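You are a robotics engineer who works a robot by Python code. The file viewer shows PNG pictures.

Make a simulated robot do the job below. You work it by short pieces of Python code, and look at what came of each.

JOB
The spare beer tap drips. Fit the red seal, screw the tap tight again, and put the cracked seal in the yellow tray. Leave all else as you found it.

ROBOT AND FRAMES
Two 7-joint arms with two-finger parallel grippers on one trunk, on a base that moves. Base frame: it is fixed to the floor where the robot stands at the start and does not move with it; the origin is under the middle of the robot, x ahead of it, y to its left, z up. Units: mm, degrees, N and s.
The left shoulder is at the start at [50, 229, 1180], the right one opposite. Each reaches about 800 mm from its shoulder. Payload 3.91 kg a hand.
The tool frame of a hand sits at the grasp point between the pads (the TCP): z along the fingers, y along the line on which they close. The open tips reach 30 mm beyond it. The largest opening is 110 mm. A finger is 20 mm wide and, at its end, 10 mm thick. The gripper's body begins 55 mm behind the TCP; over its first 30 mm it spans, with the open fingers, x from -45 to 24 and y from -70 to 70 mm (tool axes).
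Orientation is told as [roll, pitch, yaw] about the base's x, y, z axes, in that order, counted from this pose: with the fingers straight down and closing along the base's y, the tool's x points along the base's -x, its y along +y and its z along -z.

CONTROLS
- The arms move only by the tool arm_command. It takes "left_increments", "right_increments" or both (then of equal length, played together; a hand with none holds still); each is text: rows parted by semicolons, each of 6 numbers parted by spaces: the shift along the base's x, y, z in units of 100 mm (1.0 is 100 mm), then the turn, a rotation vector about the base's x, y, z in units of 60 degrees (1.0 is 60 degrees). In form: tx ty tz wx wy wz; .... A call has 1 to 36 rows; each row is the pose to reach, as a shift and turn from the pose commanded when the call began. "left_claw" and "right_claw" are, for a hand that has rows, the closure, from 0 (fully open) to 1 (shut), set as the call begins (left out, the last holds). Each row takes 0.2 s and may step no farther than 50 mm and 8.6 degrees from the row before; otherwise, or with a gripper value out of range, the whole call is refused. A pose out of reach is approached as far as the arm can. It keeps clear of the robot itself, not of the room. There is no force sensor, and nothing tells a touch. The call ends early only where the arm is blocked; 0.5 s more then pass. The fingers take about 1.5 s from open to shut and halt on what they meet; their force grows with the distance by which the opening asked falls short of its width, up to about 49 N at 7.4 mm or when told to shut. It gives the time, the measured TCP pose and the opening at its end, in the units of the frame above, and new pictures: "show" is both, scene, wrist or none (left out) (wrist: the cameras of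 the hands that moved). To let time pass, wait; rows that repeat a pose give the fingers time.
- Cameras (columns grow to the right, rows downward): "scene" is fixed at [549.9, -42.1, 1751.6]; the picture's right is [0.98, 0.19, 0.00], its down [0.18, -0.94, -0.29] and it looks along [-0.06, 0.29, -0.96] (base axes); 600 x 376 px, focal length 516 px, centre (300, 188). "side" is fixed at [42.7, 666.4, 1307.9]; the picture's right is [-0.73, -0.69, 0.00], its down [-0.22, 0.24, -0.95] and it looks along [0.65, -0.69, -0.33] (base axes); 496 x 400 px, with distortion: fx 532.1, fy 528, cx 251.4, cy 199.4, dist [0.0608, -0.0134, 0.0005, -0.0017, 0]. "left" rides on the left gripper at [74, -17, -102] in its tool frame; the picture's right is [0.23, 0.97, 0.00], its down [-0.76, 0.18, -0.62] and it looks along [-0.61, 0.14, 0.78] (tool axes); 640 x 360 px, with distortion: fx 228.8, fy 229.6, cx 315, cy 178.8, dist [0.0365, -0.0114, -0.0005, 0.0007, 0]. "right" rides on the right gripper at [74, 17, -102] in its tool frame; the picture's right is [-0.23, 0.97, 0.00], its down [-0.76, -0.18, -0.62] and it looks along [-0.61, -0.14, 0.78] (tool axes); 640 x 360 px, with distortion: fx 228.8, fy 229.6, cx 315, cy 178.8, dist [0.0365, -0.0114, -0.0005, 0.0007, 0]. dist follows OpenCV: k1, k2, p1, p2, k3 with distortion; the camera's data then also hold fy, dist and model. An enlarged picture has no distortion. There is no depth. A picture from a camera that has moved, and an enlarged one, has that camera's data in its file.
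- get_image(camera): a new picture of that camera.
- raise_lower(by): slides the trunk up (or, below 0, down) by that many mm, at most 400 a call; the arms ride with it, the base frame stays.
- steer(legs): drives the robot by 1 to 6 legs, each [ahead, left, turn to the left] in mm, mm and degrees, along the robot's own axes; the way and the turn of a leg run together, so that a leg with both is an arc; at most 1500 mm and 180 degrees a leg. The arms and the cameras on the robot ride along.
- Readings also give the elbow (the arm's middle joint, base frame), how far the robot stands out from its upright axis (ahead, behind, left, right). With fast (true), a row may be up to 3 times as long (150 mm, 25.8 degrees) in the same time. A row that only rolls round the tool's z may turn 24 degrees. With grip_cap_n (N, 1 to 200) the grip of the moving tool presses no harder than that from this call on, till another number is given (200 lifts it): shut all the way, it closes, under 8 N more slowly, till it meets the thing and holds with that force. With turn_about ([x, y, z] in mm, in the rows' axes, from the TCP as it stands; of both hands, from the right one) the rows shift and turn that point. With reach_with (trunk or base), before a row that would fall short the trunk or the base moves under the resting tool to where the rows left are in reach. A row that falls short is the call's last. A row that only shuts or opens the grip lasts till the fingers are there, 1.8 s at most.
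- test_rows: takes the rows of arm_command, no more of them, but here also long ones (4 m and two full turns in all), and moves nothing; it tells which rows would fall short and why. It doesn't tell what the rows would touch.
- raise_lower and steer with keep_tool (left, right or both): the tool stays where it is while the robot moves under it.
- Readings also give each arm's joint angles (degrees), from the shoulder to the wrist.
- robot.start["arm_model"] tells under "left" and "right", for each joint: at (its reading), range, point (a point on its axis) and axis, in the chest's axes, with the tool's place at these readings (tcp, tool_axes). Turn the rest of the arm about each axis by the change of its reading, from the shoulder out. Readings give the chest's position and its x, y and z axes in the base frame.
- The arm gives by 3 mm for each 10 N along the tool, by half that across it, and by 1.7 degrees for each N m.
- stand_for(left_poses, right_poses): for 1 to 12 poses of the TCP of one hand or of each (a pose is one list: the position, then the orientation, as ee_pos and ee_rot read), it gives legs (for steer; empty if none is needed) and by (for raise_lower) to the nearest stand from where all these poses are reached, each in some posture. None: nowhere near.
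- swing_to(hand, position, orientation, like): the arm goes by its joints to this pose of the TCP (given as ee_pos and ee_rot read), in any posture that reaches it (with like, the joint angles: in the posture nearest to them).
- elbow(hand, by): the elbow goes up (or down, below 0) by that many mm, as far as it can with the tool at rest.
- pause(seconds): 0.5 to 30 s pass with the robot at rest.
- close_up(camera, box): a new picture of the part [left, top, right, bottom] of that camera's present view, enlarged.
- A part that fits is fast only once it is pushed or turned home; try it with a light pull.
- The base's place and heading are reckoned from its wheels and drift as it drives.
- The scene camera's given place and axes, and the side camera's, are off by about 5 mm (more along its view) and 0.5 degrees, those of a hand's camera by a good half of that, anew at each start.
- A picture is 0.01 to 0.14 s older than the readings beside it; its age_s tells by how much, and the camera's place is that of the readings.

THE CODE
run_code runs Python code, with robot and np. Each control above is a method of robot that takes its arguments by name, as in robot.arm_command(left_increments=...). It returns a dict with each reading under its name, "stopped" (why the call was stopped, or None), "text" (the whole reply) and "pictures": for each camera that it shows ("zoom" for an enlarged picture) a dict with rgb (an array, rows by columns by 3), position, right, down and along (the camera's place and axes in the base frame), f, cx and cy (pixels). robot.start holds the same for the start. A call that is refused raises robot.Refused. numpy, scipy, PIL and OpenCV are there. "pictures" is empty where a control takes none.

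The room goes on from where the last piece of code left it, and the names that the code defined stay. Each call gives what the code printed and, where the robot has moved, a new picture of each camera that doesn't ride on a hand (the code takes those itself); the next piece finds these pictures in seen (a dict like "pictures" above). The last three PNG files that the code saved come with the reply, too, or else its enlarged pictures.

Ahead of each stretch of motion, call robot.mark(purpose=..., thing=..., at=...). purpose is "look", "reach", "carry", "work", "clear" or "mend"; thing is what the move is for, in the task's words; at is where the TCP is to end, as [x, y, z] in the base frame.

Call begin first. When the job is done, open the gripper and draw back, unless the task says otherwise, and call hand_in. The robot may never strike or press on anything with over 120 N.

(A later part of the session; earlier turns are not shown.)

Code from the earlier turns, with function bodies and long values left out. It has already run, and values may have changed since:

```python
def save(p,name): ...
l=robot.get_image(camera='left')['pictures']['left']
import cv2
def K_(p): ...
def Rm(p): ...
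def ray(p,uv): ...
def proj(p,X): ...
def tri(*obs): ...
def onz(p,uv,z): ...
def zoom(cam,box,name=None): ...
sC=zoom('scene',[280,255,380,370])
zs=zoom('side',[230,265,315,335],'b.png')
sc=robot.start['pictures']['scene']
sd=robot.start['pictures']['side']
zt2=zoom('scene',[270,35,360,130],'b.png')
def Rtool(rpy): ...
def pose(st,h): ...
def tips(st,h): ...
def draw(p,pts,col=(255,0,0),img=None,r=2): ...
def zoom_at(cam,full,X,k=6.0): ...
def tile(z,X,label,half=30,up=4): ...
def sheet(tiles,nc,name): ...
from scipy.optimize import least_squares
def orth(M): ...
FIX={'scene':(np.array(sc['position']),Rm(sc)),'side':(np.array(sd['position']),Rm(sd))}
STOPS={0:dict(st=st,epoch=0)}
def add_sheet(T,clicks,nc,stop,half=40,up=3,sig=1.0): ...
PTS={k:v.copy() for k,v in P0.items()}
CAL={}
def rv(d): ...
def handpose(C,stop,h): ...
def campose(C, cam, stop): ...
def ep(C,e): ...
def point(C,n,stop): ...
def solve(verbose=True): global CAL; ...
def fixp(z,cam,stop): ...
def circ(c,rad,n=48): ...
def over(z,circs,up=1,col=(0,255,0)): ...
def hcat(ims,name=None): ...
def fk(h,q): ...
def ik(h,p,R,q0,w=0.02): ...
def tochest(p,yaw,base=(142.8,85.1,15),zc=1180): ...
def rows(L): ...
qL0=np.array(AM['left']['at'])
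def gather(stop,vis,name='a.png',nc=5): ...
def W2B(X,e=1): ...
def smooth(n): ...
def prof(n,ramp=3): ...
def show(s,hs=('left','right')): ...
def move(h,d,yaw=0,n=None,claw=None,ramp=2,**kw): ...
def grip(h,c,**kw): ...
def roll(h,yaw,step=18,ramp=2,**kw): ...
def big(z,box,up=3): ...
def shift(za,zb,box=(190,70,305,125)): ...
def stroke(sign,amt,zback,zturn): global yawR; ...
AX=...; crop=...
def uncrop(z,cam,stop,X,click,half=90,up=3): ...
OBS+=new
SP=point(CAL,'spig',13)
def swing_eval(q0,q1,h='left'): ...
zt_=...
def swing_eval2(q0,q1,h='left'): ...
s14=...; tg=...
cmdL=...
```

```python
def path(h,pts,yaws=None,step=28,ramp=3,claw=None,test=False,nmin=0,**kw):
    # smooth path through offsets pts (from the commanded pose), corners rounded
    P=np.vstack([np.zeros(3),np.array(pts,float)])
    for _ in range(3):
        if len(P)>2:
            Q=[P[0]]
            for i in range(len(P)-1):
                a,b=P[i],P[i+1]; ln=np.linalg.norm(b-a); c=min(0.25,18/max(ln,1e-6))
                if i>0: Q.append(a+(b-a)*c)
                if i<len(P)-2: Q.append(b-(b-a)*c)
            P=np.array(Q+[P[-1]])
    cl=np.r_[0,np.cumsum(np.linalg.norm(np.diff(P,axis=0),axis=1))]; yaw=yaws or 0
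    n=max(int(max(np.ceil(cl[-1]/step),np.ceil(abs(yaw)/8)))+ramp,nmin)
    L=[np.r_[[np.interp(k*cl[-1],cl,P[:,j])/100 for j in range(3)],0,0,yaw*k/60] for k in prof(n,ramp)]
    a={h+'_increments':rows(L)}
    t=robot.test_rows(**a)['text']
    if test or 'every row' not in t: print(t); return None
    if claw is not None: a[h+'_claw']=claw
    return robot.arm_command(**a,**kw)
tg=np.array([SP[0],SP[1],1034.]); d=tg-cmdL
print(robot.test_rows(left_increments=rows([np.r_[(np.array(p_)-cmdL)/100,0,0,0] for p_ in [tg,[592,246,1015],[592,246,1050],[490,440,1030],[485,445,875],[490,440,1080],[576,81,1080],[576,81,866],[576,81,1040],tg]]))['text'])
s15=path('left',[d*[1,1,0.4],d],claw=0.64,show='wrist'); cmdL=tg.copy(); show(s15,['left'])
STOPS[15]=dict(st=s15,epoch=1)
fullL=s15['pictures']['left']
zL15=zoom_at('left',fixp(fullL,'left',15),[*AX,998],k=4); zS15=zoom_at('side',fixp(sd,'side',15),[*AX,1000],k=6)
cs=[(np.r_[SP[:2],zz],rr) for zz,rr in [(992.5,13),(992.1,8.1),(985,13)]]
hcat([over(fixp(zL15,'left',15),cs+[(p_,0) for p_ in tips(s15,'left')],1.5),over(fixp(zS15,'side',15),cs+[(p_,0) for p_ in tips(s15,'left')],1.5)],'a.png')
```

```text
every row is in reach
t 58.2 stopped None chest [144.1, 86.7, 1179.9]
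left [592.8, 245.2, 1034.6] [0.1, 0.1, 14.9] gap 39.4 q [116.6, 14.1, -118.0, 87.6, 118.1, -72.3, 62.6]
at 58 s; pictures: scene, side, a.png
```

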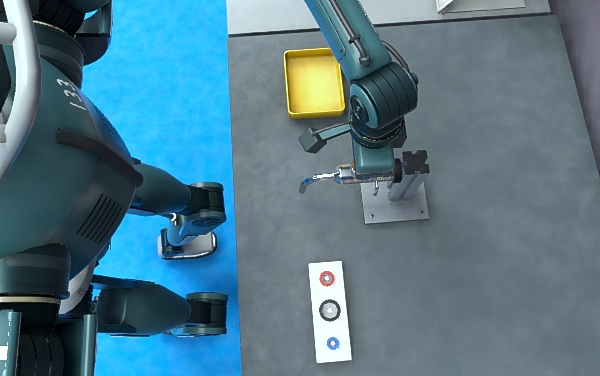

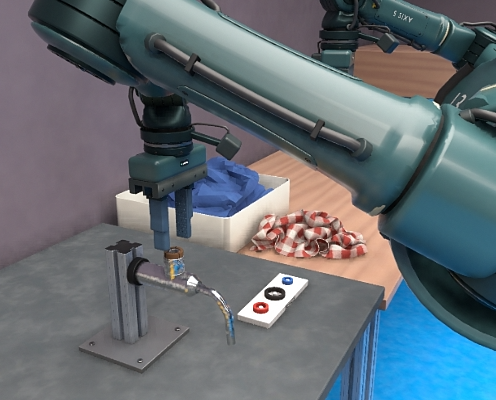

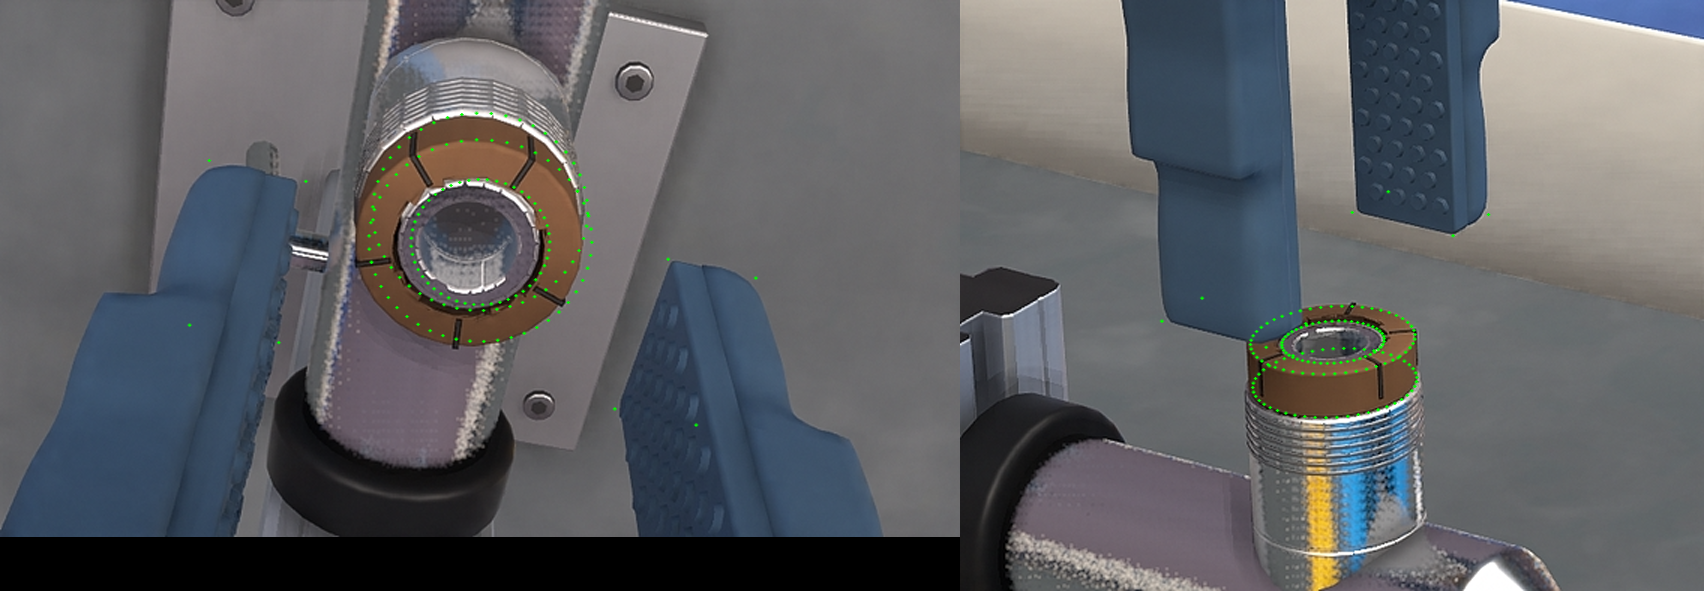

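```python
import inspect
HN=0.9
def solve(verbose=True,keys=None):
    global CAL
    spec=[(('c',c),np.array([3,3,5,.35,.35,.35]) if c in FIX else np.array([2,2,3,.3,.3,.3])) for c in ('scene','side','left','right')]
    spec+=[('fing',np.array([.5,.5,.7]))]
    hs=set()
    for cam,s,z,uv,n,sg in OBS:
        if cam not in FIX: hs.add((s,cam))
        if isinstance(n,tuple): hs.add((s,n[1]))
    spec+=[(('h',s,h),np.array([HN,HN,HN,.12,.12,.12])) for s,h in sorted(hs)]
    spec+=[(('e',e),np.array([10,10,.7,.1,.1,1.5])) for e in sorted({v['epoch'] for v in STOPS.values()}) if e]
    names=sorted({o[4] for o in OBS if not isinstance(o[4],tuple)})
    def unpack(x):
        C={};i=0
        for k,s in spec: C[k]=x[i:i+len(s)]; i+=len(s)
        for n in names: C[('p',n)]=PTS[n]+x[i:i+3]; i+=3
        return C
    sig=np.concatenate([s for k,s in spec]+[np.full(3,20.)]*len(names))
    x0=np.concatenate([CAL.get(k,0*s) for k,s in spec]+[CAL.get(('p',n),PTS[n])-PTS[n] for n in names])
    def res(x):
        C=unpack(x); out=[]; cp={}
        for cam,s,z,uv,n,sg in OBS:
            if (cam,s) not in cp: cp[cam,s]=campose(C,cam,s)
            p,R=cp[cam,s]; c=R@(point(C,n,s)-p)
            out.append((np.array([z['f']*c[0]/c[2]+z['cx'],z.get('fy',z['f'])*c[1]/c[2]+z['cy']])-uv)/sg)
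        return np.concatenate(out+[x/sig])
    s=least_squares(res,x0,x_scale=sig,max_nfev=6); CAL=unpack(s.x)
    rr=s.fun[:2*len(OBS)].reshape(-1,2)
    print('rms',np.sqrt((rr**2).mean()),'worst',[(OBS[i][0],OBS[i][1],OBS[i][4],rr[i].round(1).tolist()) for i in np.argsort(-np.abs(rr).max(1))[:4]])
    if verbose:
        for k,v in CAL.items():
            if k[0] in 'cfe': print(k,np.round(v,2).tolist())
def u15(c,off=0): return (np.array([c[0]-off,c[1]])+.5)/1.5-.5
OBS+=[('left',15,zL15,u15((468,243)),'spig',1),('left',15,zL15,u15((634,82)),'b3',1),('left',15,zL15,u15((539,408)),'b4',1),
      ('left',15,zL15,u15((295,180)),('F','left',1,-1),2),('left',15,zL15,u15((672,262)),('F','left',1,1),2),('left',15,zL15,u15((621,405)),('F','left',-1,1),2),
      ('side',15,zS15,u15((1358,213),960),('F','left',-1,-1),2),('side',15,zS15,u15((1453,232),960),('F','left',1,-1),2)]
solve()
p,R=handpose(CAL,15,'left'); print('hand',p,'cmd',cmdL,'spig',point(CAL,'spig',15),'rel',point(CAL,'spig',15)-p)
print('pinR',point(CAL,'pinR',15))
```

```text
rms 0.36167799028343955 worst [('right', 0, ('F', 'right', -1, 1), [-0.1, -1.2]), ('left', 1, 'ctop', [-0.4, 1.1]), ('right', 2, ('F', 'right', -1, -1), [0.4, 1.0]), ('right', 1, 'htop', [-0.4, 1.0])]
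('c', 'scene') [1.54, -2.09, -2.84, 0.13, -0.03, -0.04]
('c', 'side') [-0.29, 1.41, 3.95, 0.14, 0.06, 0.23]
('c', 'left') [0.78, 0.55, -1.53, 0.11, -0.27, 0.07]
('c', 'right') [-0.36, 1.01, -3.24, -0.33, 0.29, 0.23]
fing [-0.3, 0.79, 0.28]
('e', 1) [0.04, 1.32, -0.51, -0.08, -0.02, -0.02]
hand [ 592.2  245.8 1035. ] cmd [ 591.7  246.1 1034. ] spig [592.  245.7 991.7] rel [ -0.2  -0.  -43.3]
pinR [576.2  80.7 838.2]
at 58 s; pictures: none, as the robot has not moved
```

```python
s=move('left',[-0.1,0,-18.5],n=4,ramp=2); cmdL+=[-0.1,0,-18.5]; show(s,['left'])
s16=grip('left',1.0,grip_cap_n=25,show='wrist'); show(s16,['left'])
STOPS[16]=dict(st=s16,epoch=1); GR16=cmdL.copy()
zL16=zoom('left',[235,95,395,185]); zS16=zoom_at('side',fixp(sd,'side',15),[*AX,1000],k=6)
hcat([big(zL16,[0,0,640,360],1.5),big(zS16,[0,0,496,394],1.5)],'a.png')
```

```text
t 59.5 stopped None chest [144.1, 86.7, 1179.9]
left [590.5, 247.2, 1014.8] [0.1, 0.1, 14.9] gap 39.4 q [114.7, 14.1, -118.9, 88.3, 116.3, -70.3, 63.5]
t 60.4 stopped None chest [144.1, 86.7, 1179.9]
left [590.7, 247.1, 1014.8] [0.1, 0.1, 14.9] gap 26.0 q [114.7, 14.0, -118.9, 88.3, 116.3, -70.4, 63.5]
at 60 s; pictures: scene, side, a.png
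```

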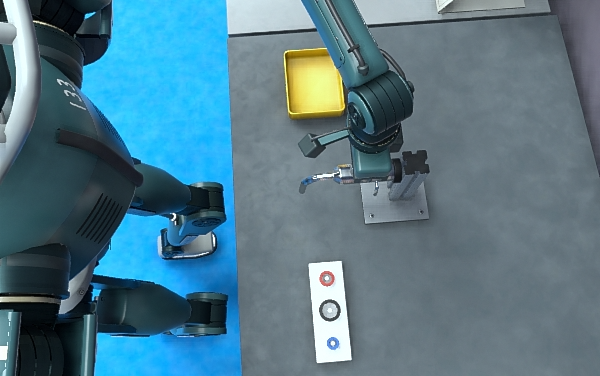

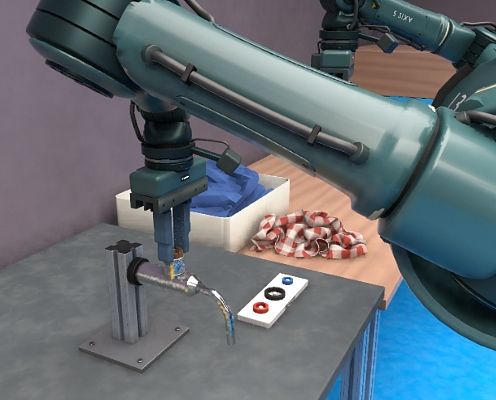

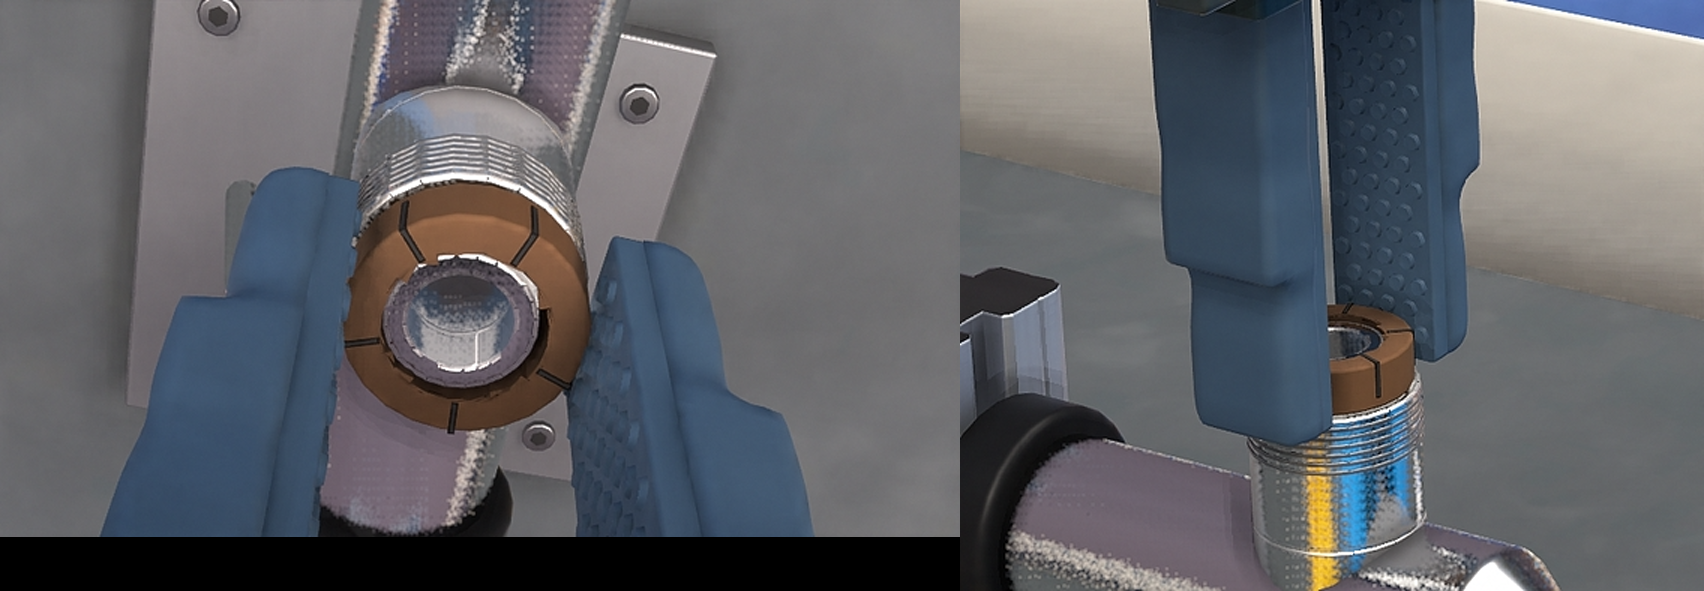

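```python
robot.mark(purpose='carry',thing='cracked seal to the yellow tray',at=[484,447,862])
s17=move('left',[0,0,25],n=5,ramp=2,show='wrist'); cmdL+=[0,0,25]; show(s17,['left']); STOPS[17]=dict(st=s17,epoch=1)
zL17=zoom('left',[235,95,395,185]); zS17=zoom_at('side',fixp(sd,'side',15),[*AX,1000],k=6)
hcat([big(zL17,[0,0,640,360],1.5),big(zS17,[0,0,496,394],1.5)],'a.png')
# tray corners from scene + left (stop 14) + right (stop 1)
tC=fixp(zt2,'scene',17); tL=fixp(l,'left',0)
cor=[tri((fixp(sc,'scene',0),a),(tL,b)) for a,b in [((284.5,51),(360,86)),((338,47),(356.5,138)),((345,110),(356.5,138))]]
print([onz(tC,uv,853) for uv in [(178,64),(392,47),(419,296),(197,311)]])
print([onz(tC,uv,826) for uv in [(190,94),(382,80)]])
```

```text
t 62.2 stopped None chest [144.1, 86.7, 1179.8]
left [592.1, 245.0, 1039.8] [0.1, 0.1, 14.9] gap 26.0 q [117.1, 14.0, -117.9, 87.5, 118.6, -72.7, 62.5]
[array([413.5, 502.9, 853. ]), array([517.1, 533.1, 853. ]), array([553.3, 400.4, 853. ]), array([449.6, 372.1, 853. ])]
[array([419. , 503.1, 826. ]), array([514.4, 530.1, 826. ])]
at 62 s; pictures: scene, side, a.png
```

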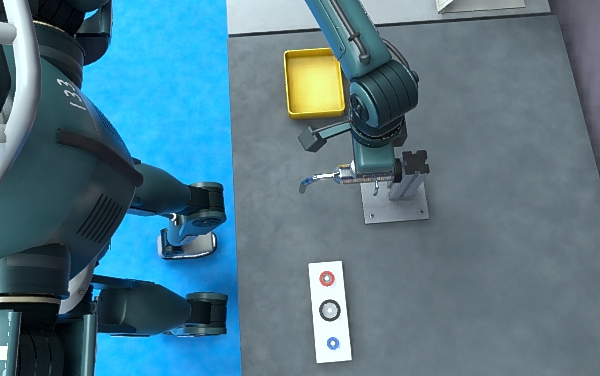

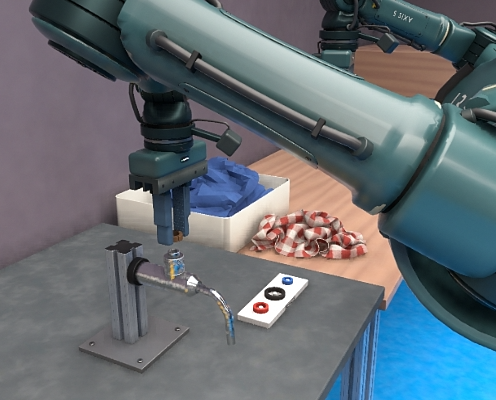

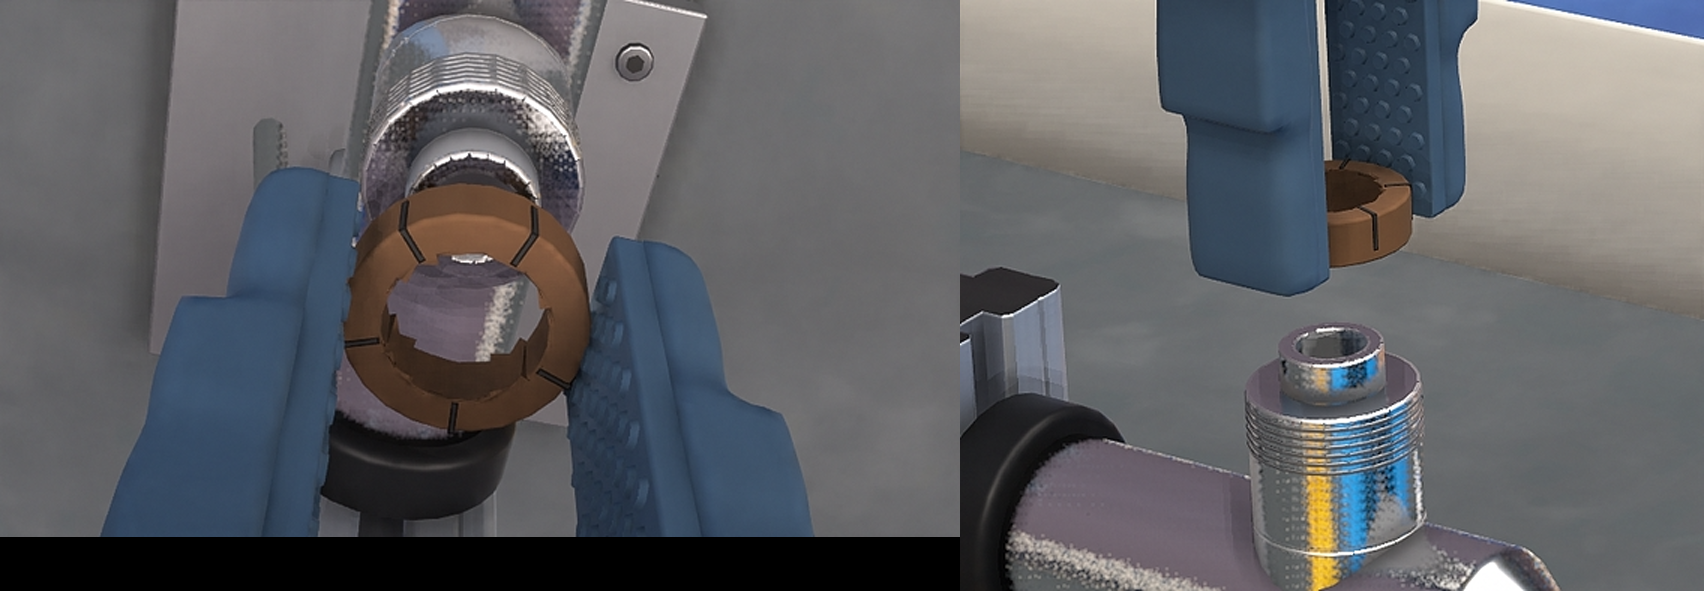

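```python
zsf=fixp(zs,'side',17); sCf=fixp(sC,'scene',17); zrf=None
c=tri((zsf,(226,329)),(sCf,(231,29)))[0]; o,v=ray(zsf,(226,358)); t=((c[:2]-o[:2])@v[:2])/(v[:2]@v[:2]); print('card top',c,'table',o+t*v)
tg=np.array([484,450,859.5]); 
s18=path('left',[np.array([545,350,1040])-cmdL,np.array([484,450,940])-cmdL,tg-cmdL],step=32,show='wrist'); cmdL=tg.copy(); show(s18,['left']); STOPS[18]=dict(st=s18,epoch=1)
save(s18['pictures']['left'],'a.png')
zL18=zoom('left',[235,95,395,185],'b.png')
```

```text
card top [540.3 100.8 830.8] table [540.1 100.7 821.2]
t 65.4 stopped None chest [144.5, 85.9, 1178.9]
left [483.7, 450.0, 859.4] [0.1, 0.1, 14.9] gap 26.0 q [97.7, 52.4, -124.5, 106.5, 86.3, -61.6, 53.7]
at 65 s; pictures: scene, side, a.png, b.png
```

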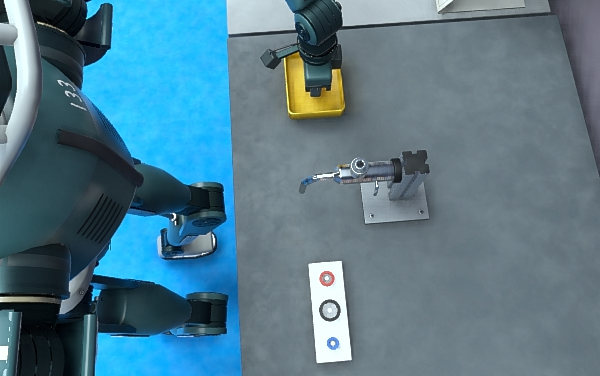

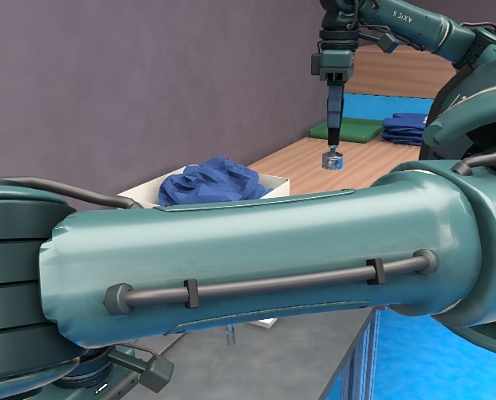

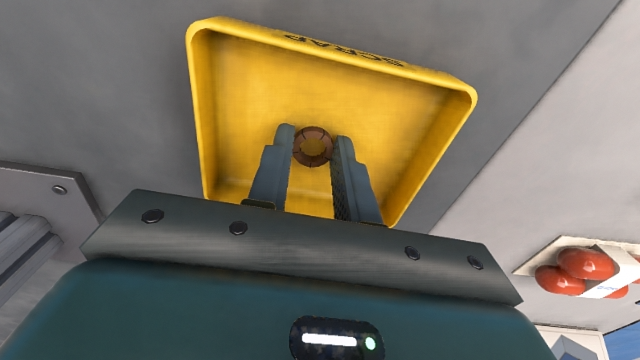

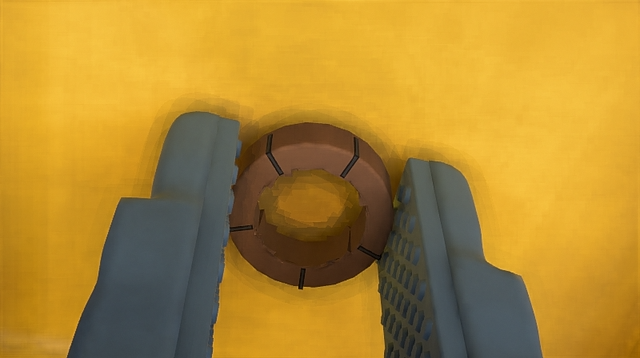

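```python
s=move('left',[0,0,-3.5],n=2,ramp=1); cmdL+=[0,0,-3.5]
s=grip('left',0.63,show='wrist'); show(s,['left']); zL19=zoom('left',[235,95,395,185])
PR=point(CAL,'pinR',15)
tg=np.array([PR[0],PR[1],882.])
robot.mark(purpose='reach',thing='red seal',at=[PR[0],PR[1],863])
s20=path('left',[np.array([484,450,930])-cmdL,np.array([520,340,1050])-cmdL,np.array([556,170,1050])-cmdL,np.array([PR[0],PR[1],960])-cmdL,tg-cmdL],step=36,show='wrist'); cmdL=tg.copy(); show(s20); print(s20['left_elbow']); STOPS[20]=dict(st=s20,epoch=1)
fullL=s20['pictures']['left']
zL20=zoom_at('left',fixp(fullL,'left',20),[PR[0],PR[1],845],k=4); zS20=zoom_at('side',fixp(sd,'side',20),[PR[0],PR[1],848],k=6)
cs=[(np.r_[PR[:2],zz],rr) for zz,rr in [(839.3,13),(PR[2],3.3),(831.3,13)]]
hcat([over(fixp(zL20,'left',20),cs+[(p_,0) for p_ in tips(s20,'left')],1.5),over(fixp(zS20,'side',20),cs+[(p_,0) for p_ in tips(s20,'left')],1.5)],'a.png')
save(zL19,'b.png')
```

```text
t 66.6 stopped None chest [144.5, 85.8, 1178.9]
left [483.6, 451.3, 856.4] [0.1, 0.1, 14.9] gap 40.7 q [97.2, 52.3, -124.6, 106.5, 86.0, -61.3, 53.9]
t 71.2 stopped None chest [143.2, 84.2, 1181.1]
left [576.0, 80.7, 881.1] [0.1, 0.1, 14.9] gap 40.7 q [92.6, -10.7, -114.8, 72.4, 100.8, -66.9, 80.4]
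right [589.4, -125.0, 1147.6] [0.0, 0.0, 28.7] gap 28.1 q [112.7, 68.6, -86.4, 112.3, -72.2, 109.4, -146.7]
[441.6, 325.0, 1184.9]
at 71 s; pictures: scene, side, a.png, b.png
```

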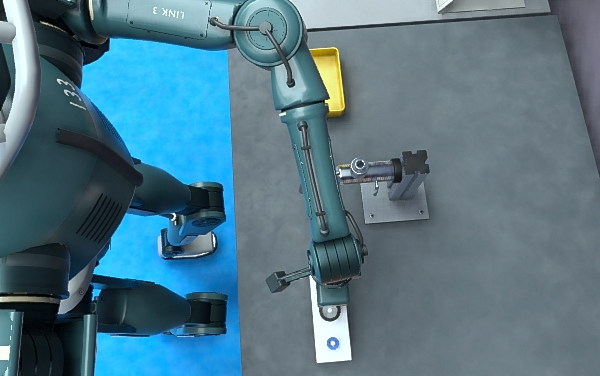

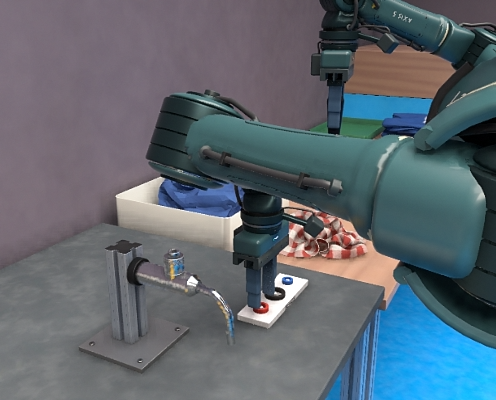

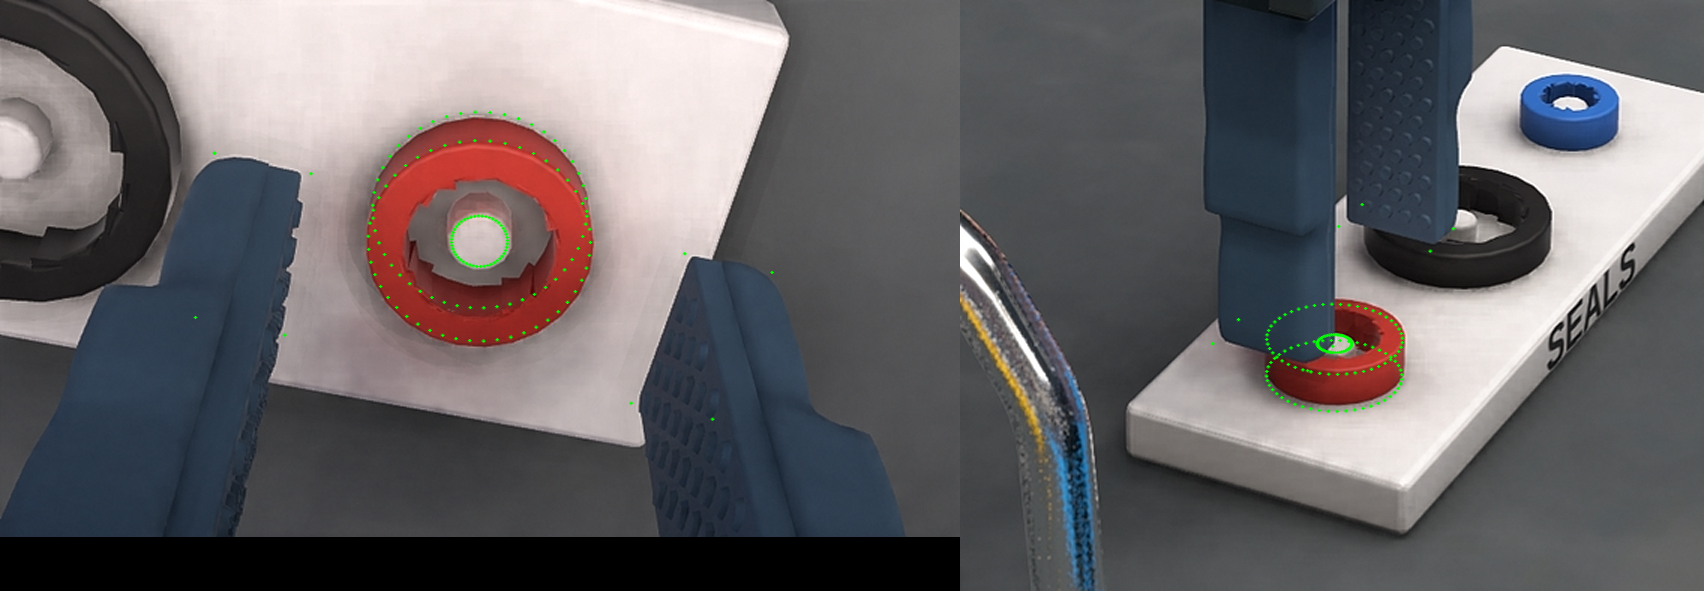

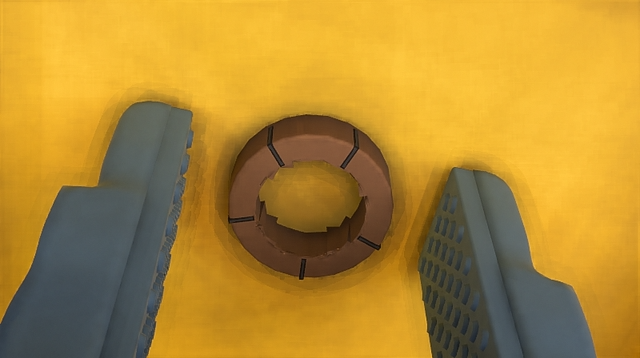

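```python
OBS+=[('left',20,zL20,u15((479,241)),'pinR',1),
      ('left',20,zL20,u15((301,172)),('F','left',1,-1),2),('left',20,zL20,u15((691,256)),('F','left',1,1),2),('left',20,zL20,u15((639,404)),('F','left',-1,1),2),
      ('side',20,zS20,u15((1348,221),960),('F','left',-1,-1),1.5),('side',20,zS20,u15((1437,242),960),('F','left',1,-1),1.5),('side',20,zS20,u15((1334,350),960),('F','left',1,1),2)]
solve(False)
p,R=handpose(CAL,20,'left'); PR=point(CAL,'pinR',20); print('hand',p,'cmd',cmdL,'pinR',PR,'rel',PR-p)
p15,_=handpose(CAL,15,'left'); print(point(CAL,'spig',15)-p15)
cs=[(np.r_[PR[:2],PR[2]+zz],rr) for zz,rr in [(2.0,13),(0,3.3),(-6,13)]]
hcat([crop(zL20,'left',20,PR,cs,half=100),crop(zS20,'side',20,PR,cs,half=100)],'a.png')
```

```text
rms 0.4145938828800181 worst [('side', 20, ('F', 'left', 1, 1), [-0.2, -2.0]), ('side', 20, ('F', 'left', 1, -1), [-0.7, 1.2]), ('left', 20, ('F', 'left', -1, 1), [-0.3, -1.1]), ('left', 1, 'ctop', [-0.4, 1.1])]
hand [575.6  80.2 881.6] cmd [576.2  80.7 882. ] pinR [576.5  80.6 837.4] rel [  0.9   0.3 -44.2]
[ -0.2  -0.  -43.3]
at 71 s; pictures: a.png
```

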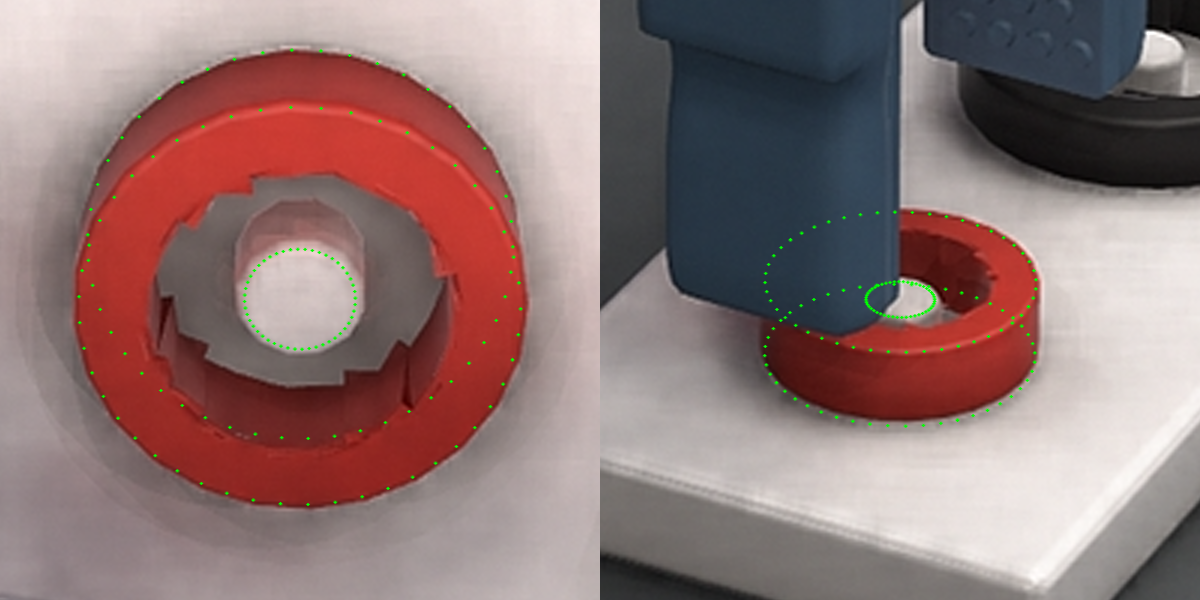

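```python
s=move('left',[0.9,0.3,-17.4],n=4,ramp=2,claw=0.67); cmdL+=[0.9,0.3,-17.4]; show(s,['left'])
s21=grip('left',1.0,grip_cap_n=25,show='wrist'); show(s21,['left']); STOPS[21]=dict(st=s21,epoch=1)
zL21=zoom('left',[235,95,395,185]); zS21=zoom_at('side',fixp(sd,'side',20),[PR[0],PR[1],848],k=6)
hcat([big(zL21,[0,0,640,360],1.5),big(zS21,[0,0,496,394],1.5)],'a.png')
```

```text
t 72.3 stopped None chest [143.0, 84.2, 1181.1]
left [577.9, 81.5, 864.0] [0.1, 0.1, 14.9] gap 36.1 q [90.4, -11.2, -115.8, 70.9, 99.6, -65.9, 79.9]
t 73.4 stopped None chest [143.0, 84.2, 1181.1]
left [577.6, 81.0, 864.3] [0.1, 0.1, 14.9] gap 26.0 q [90.5, -11.2, -115.8, 71.0, 99.5, -65.8, 80.1]
at 73 s; pictures: scene, side, a.png
```

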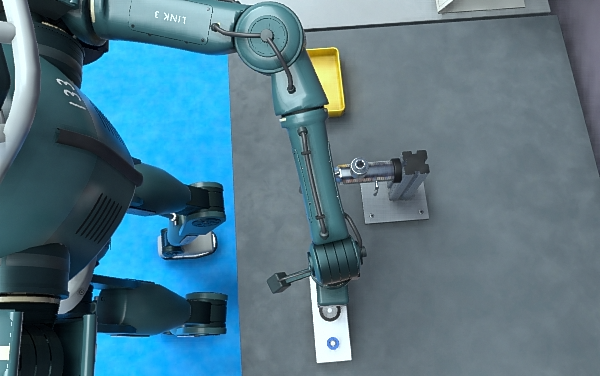

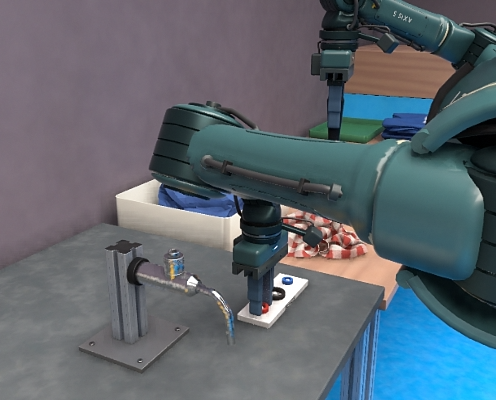

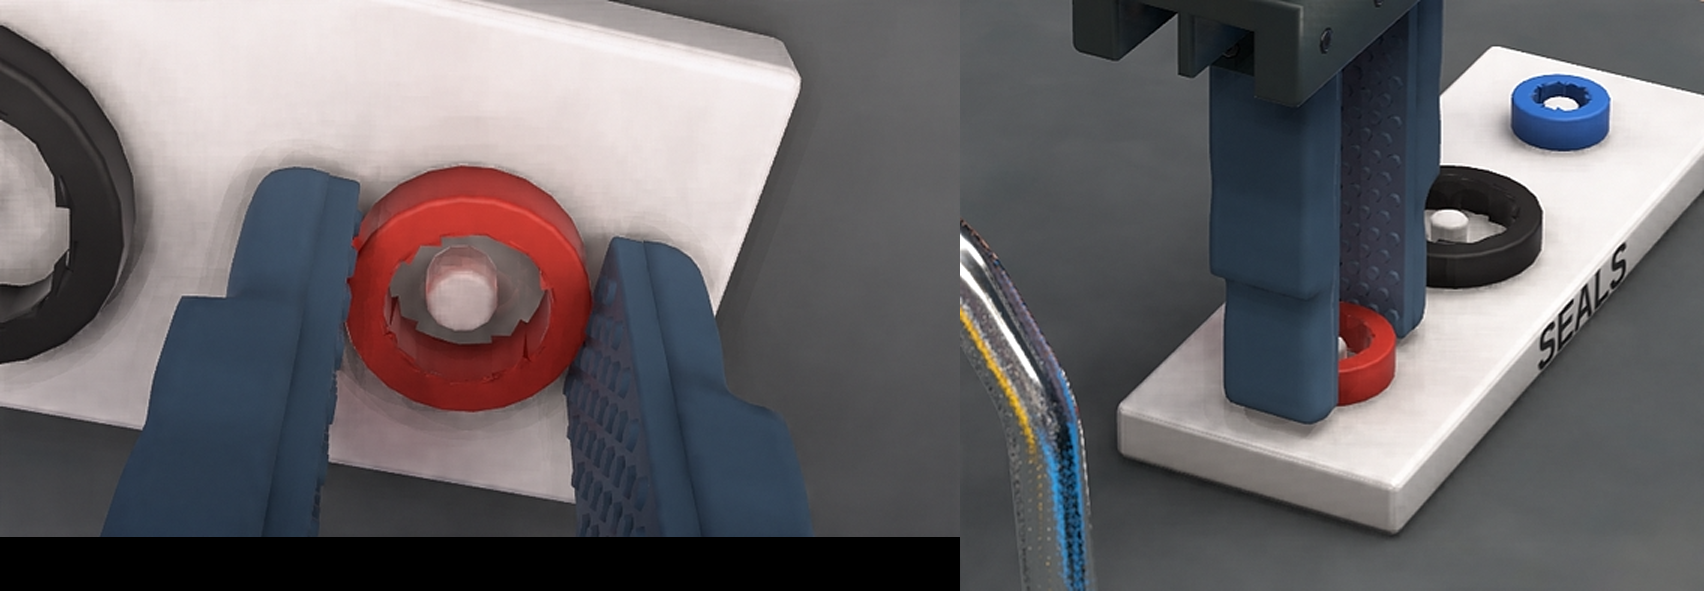

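```python
tg=np.array([GR16[0],GR16[1],1029.5])
robot.mark(purpose='carry',thing='red seal onto the tap spigot',at=[GR16[0],GR16[1],1016])
s22=path('left',[np.array([0,0,70.]),np.array([585,170,1052])-cmdL,np.array([tg[0],tg[1],1052])-cmdL,tg-cmdL],step=28,ramp=4,show='wrist'); cmdL=tg.copy(); show(s22,['left']); STOPS[22]=dict(st=s22,epoch=1)
zL22=zoom('left',[235,95,395,185]); zS22=zoom_at('side',fixp(sd,'side',15),[*AX,1000],k=6)
hcat([big(zL22,[0,0,640,360],1.5),big(zS22,[0,0,496,394],1.5)],'a.png')
zL22b=zoom('left',[260,100,367,160]); hcat([big(zL22b,[120,0,520,360],2.5)],'b.png')
```

```text
t 76.8 stopped None chest [143.4, 85.7, 1179.1]
left [591.8, 246.7, 1029.6] [0.1, 0.1, 14.9] gap 26.0 q [108.2, 17.3, -107.3, 87.9, 108.1, -79.6, 66.3]
at 77 s; pictures: scene, side, a.png, b.png
```

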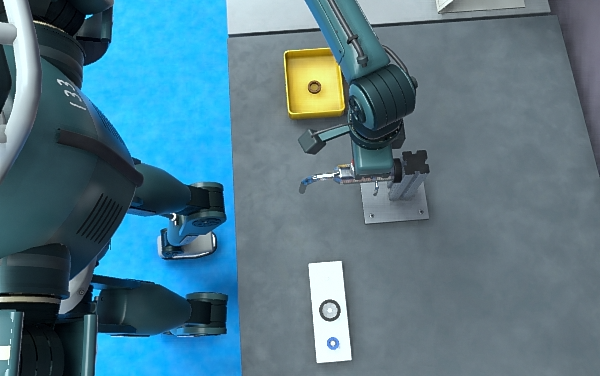

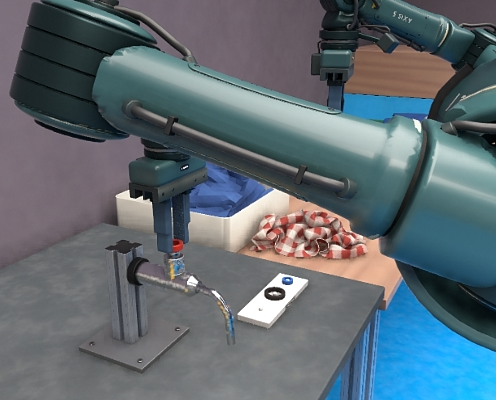

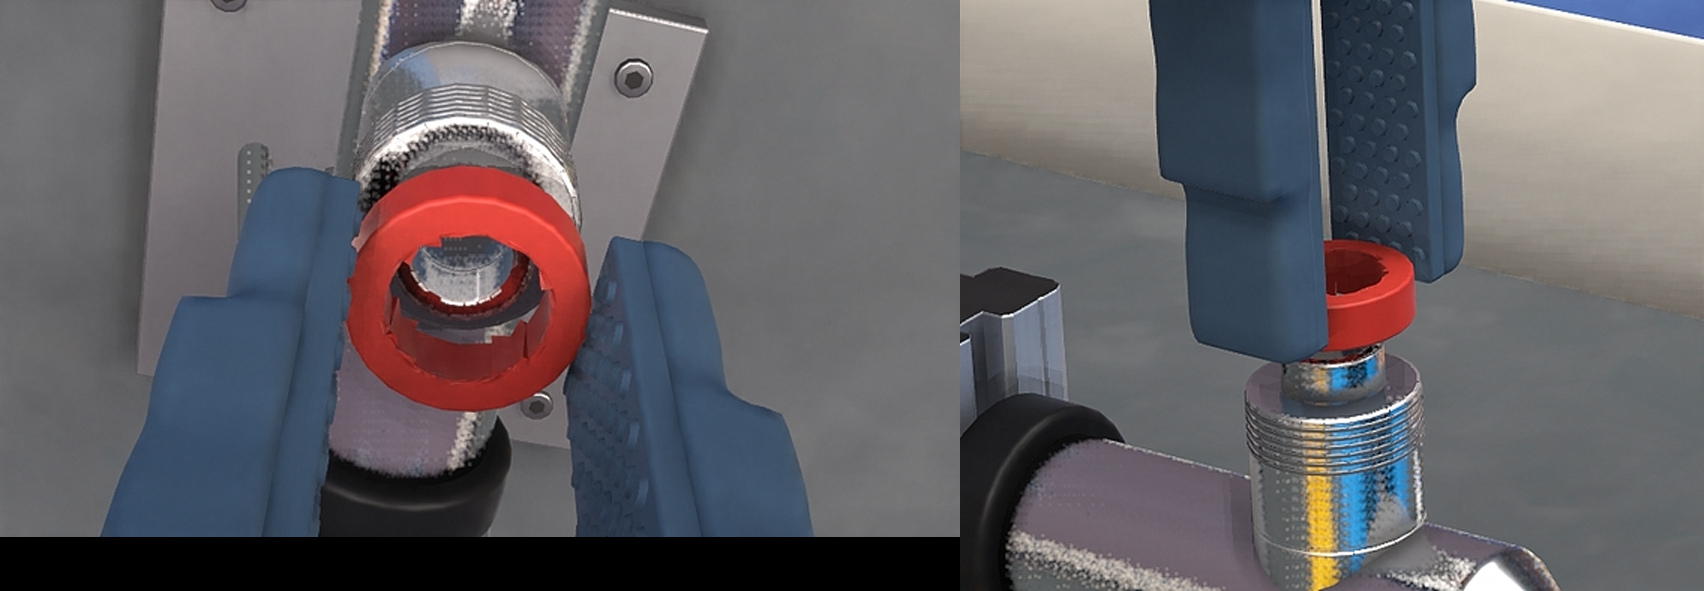

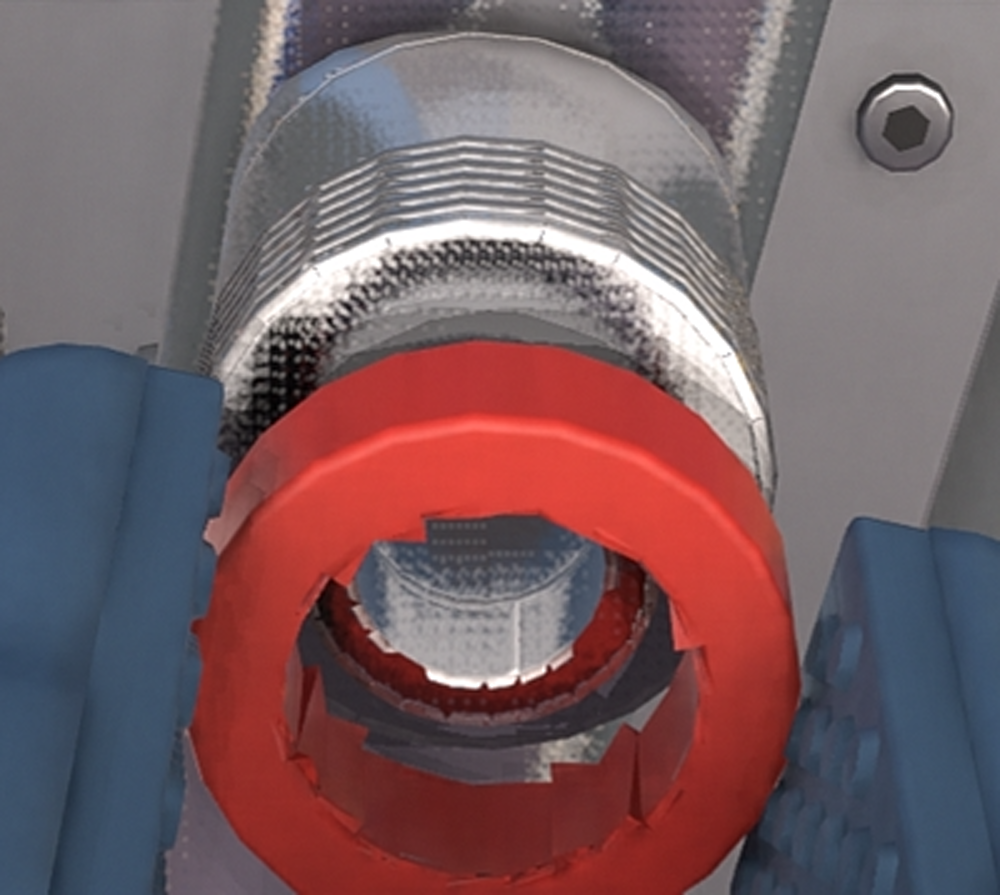

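```python
def u25(c): return (np.array(c)+.5)/2.5-.5+[120,0]
def fitcirc(obs,c0,r,zfix=None,rfree=False):
    def f(x):
        c=np.array([x[0],x[1],x[2] if zfix is None else zfix]); rr=x[3] if rfree else r; out=[]
        for zf,pts in obs:
            C=proj(zf,circ(c,rr,720))
            for q in pts:
                dd=np.linalg.norm(C-q,axis=1); i=dd.argmin(); tn=C[(i+1)%720]-C[i-1]; tn/=np.linalg.norm(tn); out.append(tn[0]*(q-C[i])[1]-tn[1]*(q-C[i])[0])
        return np.array(out)
    s=least_squares(f,np.r_[c0,r],diff_step=None,x_scale=1,jac=lambda x:np.array([(f(x+e*.02)-f(x-e*.02))/.04 for e in np.eye(4)]).T); return np.round(s.x,2).tolist(),round(float(np.sqrt((s.fun**2).mean())),2)
OBS+=[('left',22,zL22b,u25((906,127)),'b3',1),('left',22,zL22,u15((538,406)),'b4',1),
      ('side',22,zS22,u15((1333,263),960)*0+u15((1431,283),960),('F','left',1,-1),1.5),('side',22,zS22,u15((1327,349),960),('F','left',1,1),2.5)]
solve(False)
Lf=fixp(zL22b,'left',22); L2f=fixp(zL22,'left',22); Sf=fixp(zS22,'side',22); SP=point(CAL,'spig',22); print('spig',SP,'hand',handpose(CAL,22,'left')[0])
# spigot bore rim in the hand picture, against the same rim when the hand hovered before
bore=[u25(c) for c in [(357,610),(385,648),(430,677),(480,686),(530,680),(575,654),(602,610)]]
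print('bore in hand cam',fitcirc([(Lf,bore)],SP,5.5,zfix=SP[2],rfree=True))
outer=[u25(c) for c in [(322,625),(370,688),(430,717),(490,722),(560,708),(620,665),(648,610)]]
print('outer in hand cam',fitcirc([(Lf,outer)],SP,8,zfix=SP[2],rfree=True))
seal_l=[u15(c) for c in [(470,411),(420,400),(375,367),(520,401),(565,368),(590,310),(349,300)]]+[u25(c) for c in [(480,417),(390,430),(310,470),(570,428),(650,468),(720,525)]]
print('seal',fitcirc([(L2f,seal_l[:7]),(Lf,seal_l[7:]),(Sf,[u15(c,960) for c in [(1335,239),(1380,243),(1405,254),(1415,267),(1400,285),(1370,293),(1335,297)]])],SP+[0,0,14],13,rfree=True))
cs=[(SP,8),(SP,5.5),(SP-[0,0,6.2],13.5),(SP+[0,0,14],13.1),(SP+[0,0,6.5],13.1)]
hcat([crop(zL22b,'left',22,SP+[0,0,5],cs,half=170,up=2.5),crop(zS22,'side',22,SP+[0,0,3],cs,half=85,up=5)],'a.png')
```

```text
rms 0.4099866670713603 worst [('side', 20, ('F', 'left', 1, 1), [-0.2, -2.0]), ('side', 20, ('F', 'left', 1, -1), [-0.7, 1.2]), ('left', 20, ('F', 'left', -1, 1), [-0.2, -1.1]), ('left', 1, 'ctop', [-0.4, 1.1])]
spig [592.2 246.  991.6] hand [ 591.9  246.5 1029.1]
bore in hand cam ([592.44, 246.18, 991.61, 6.02], 0.5)
outer in hand cam ([592.49, 246.28, 991.56, 7.95], 0.41)
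seal ([591.24, 246.11, 1004.58, 12.95], 1.79)
at 77 s; pictures: a.png
```

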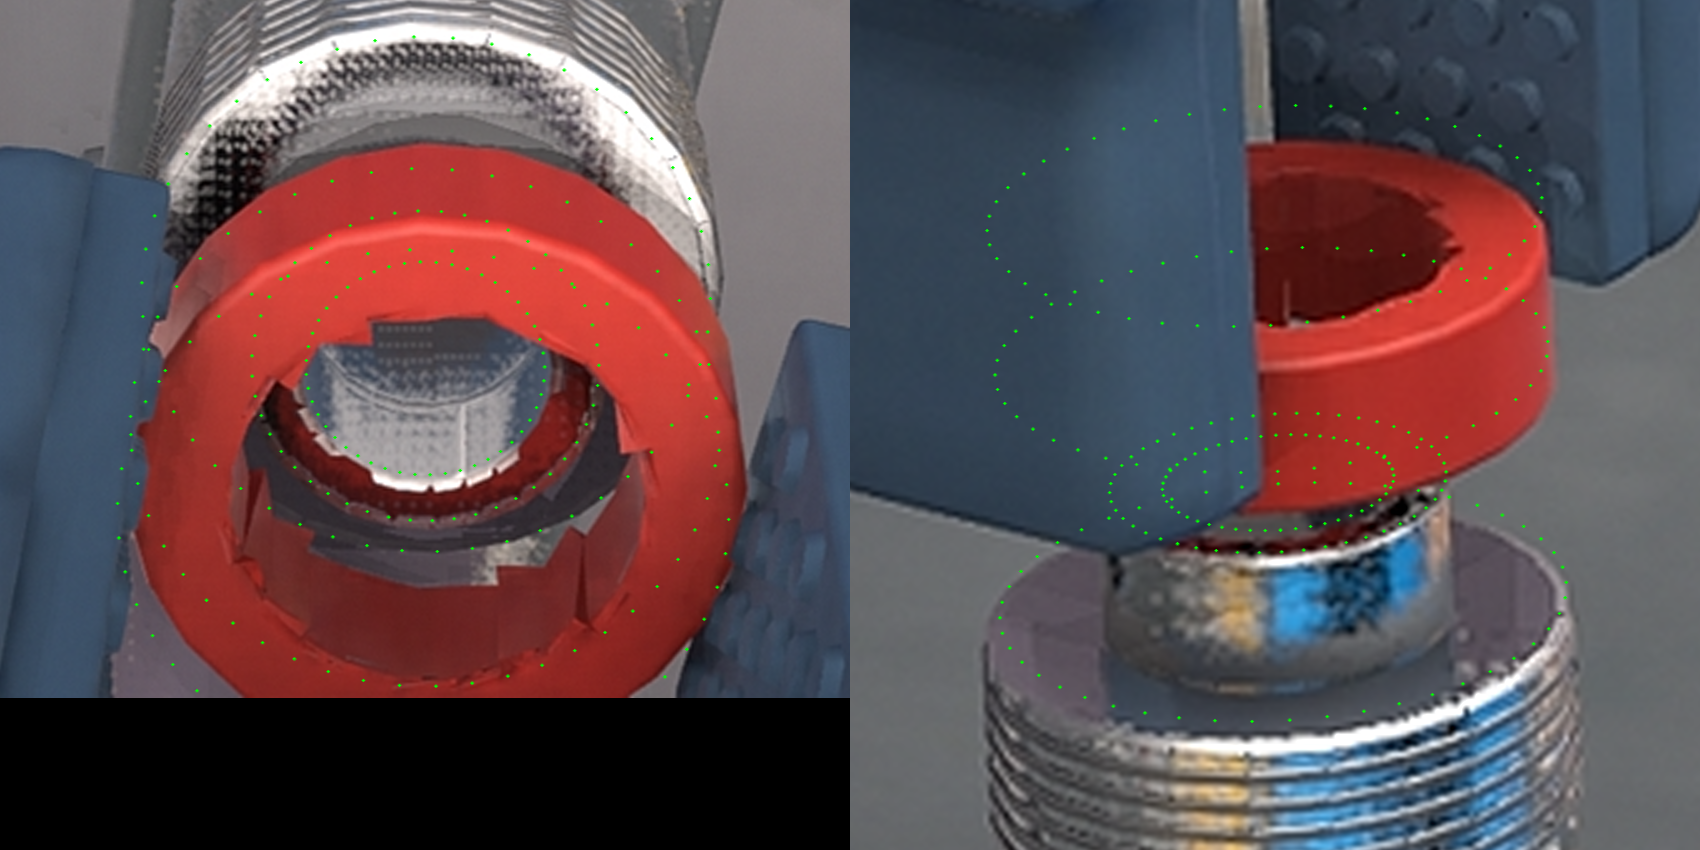

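```python
def red_outline(z):
    im=z['rgb'].astype(np.float32); R_,G_,B_=im[...,0],im[...,1],im[...,2]
    m=((R_-np.maximum(G_,B_))>45).astype(np.uint8); n,lab,stt,_=cv2.connectedComponentsWithStats(m); m=(lab==1+stt[1:,4].argmax()).astype(np.uint8)
    c=max(cv2.findContours(m,cv2.RETR_EXTERNAL,cv2.CHAIN_APPROX_NONE)[0],key=len)[:,0].astype(float)
    return c
def cylfit(obs,x0,tilt=False):
    a=np.linspace(0,2*np.pi,180,endpoint=False)
    def hull(zf,x):
        c,r_,h=x[:3],x[3],x[4]; Rr=rv([x[5],x[6],0]) ; P=[]
        for rr,zz in [(r_-.4,h/2),(r_,h/2-.4),(r_,-h/2+.4),(r_-.4,-h/2)]: P.append(c+np.c_[rr*np.cos(a),rr*np.sin(a),zz+0*a]@Rr.T)
        return cv2.convexHull(proj(zf,np.vstack(P)).astype(np.float32))
    def f(x):
        out=[]
        for zf,pts in obs:
            H=hull(zf,x); out+=[cv2.pointPolygonTest(H,(float(q[0]),float(q[1])),True)-0.5 for q in pts]
        return np.r_[out,x[5:7]/(1 if tilt else .01)]
    s=least_squares(f,x0,jac=lambda x:np.array([(f(x+e*.03)-f(x-e*.03))/.06 for e in np.eye(7)]).T,loss='soft_l1',f_scale=0.7)
    return s.x,np.sqrt((s.fun**2).mean())
cl=red_outline(zL22); cs_=red_outline(zS22)
cen=cl.mean(0); cl=cl[(np.abs(cl[:,0]-cen[0])<68)|((cl[:,0]>cen[0])&(cl[:,1]<190))][::3]
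cs_=cs_[(cs_[:,0]>cs_[:,0].min()+5)&~((cs_[:,1]>230)&(cs_[:,0]>262))][::2]
for tl in (False,True):
    x,e=cylfit([(L2f,cl),(Sf,cs_)],np.r_[SP+[0,0,9],13,7.5,0,0],tl); print(np.round(x,2).tolist(),e)
im1=zL22['rgb'].astype(np.uint8).copy(); im2=zS22['rgb'].astype(np.uint8).copy()
for im,pts in ((im1,cl),(im2,cs_)):
    for q in pts.astype(int): im[q[1],q[0]]=(0,255,0)
hcat([cv2.resize(im1[60:320,180:450],None,fx=3,fy=3),cv2.resize(im2[130:300,160:330],None,fx=4.5,fy=4.5)],'a.png')
# spigot by its own outline in the side picture
print(fitcirc([(Lf,outer),(fixp(zS17,'side',22),[u15(c,960) for c in [(1279,346),(1385,340),(1330,322),(1300,328),(1365,326),(1330,363),(1300,360),(1365,357)]])],SP,8,rfree=True))
```

```text
[591.78, 246.35, 1000.05, 13.41, 7.83, 0.0, 0.0] 0.36705268562983456
[591.78, 246.35, 1000.05, 13.4, 7.84, 0.02, 0.03] 0.3670200427842595
([592.32, 246.16, 991.48, 8.14], 0.73)
at 77 s; pictures: a.png
```

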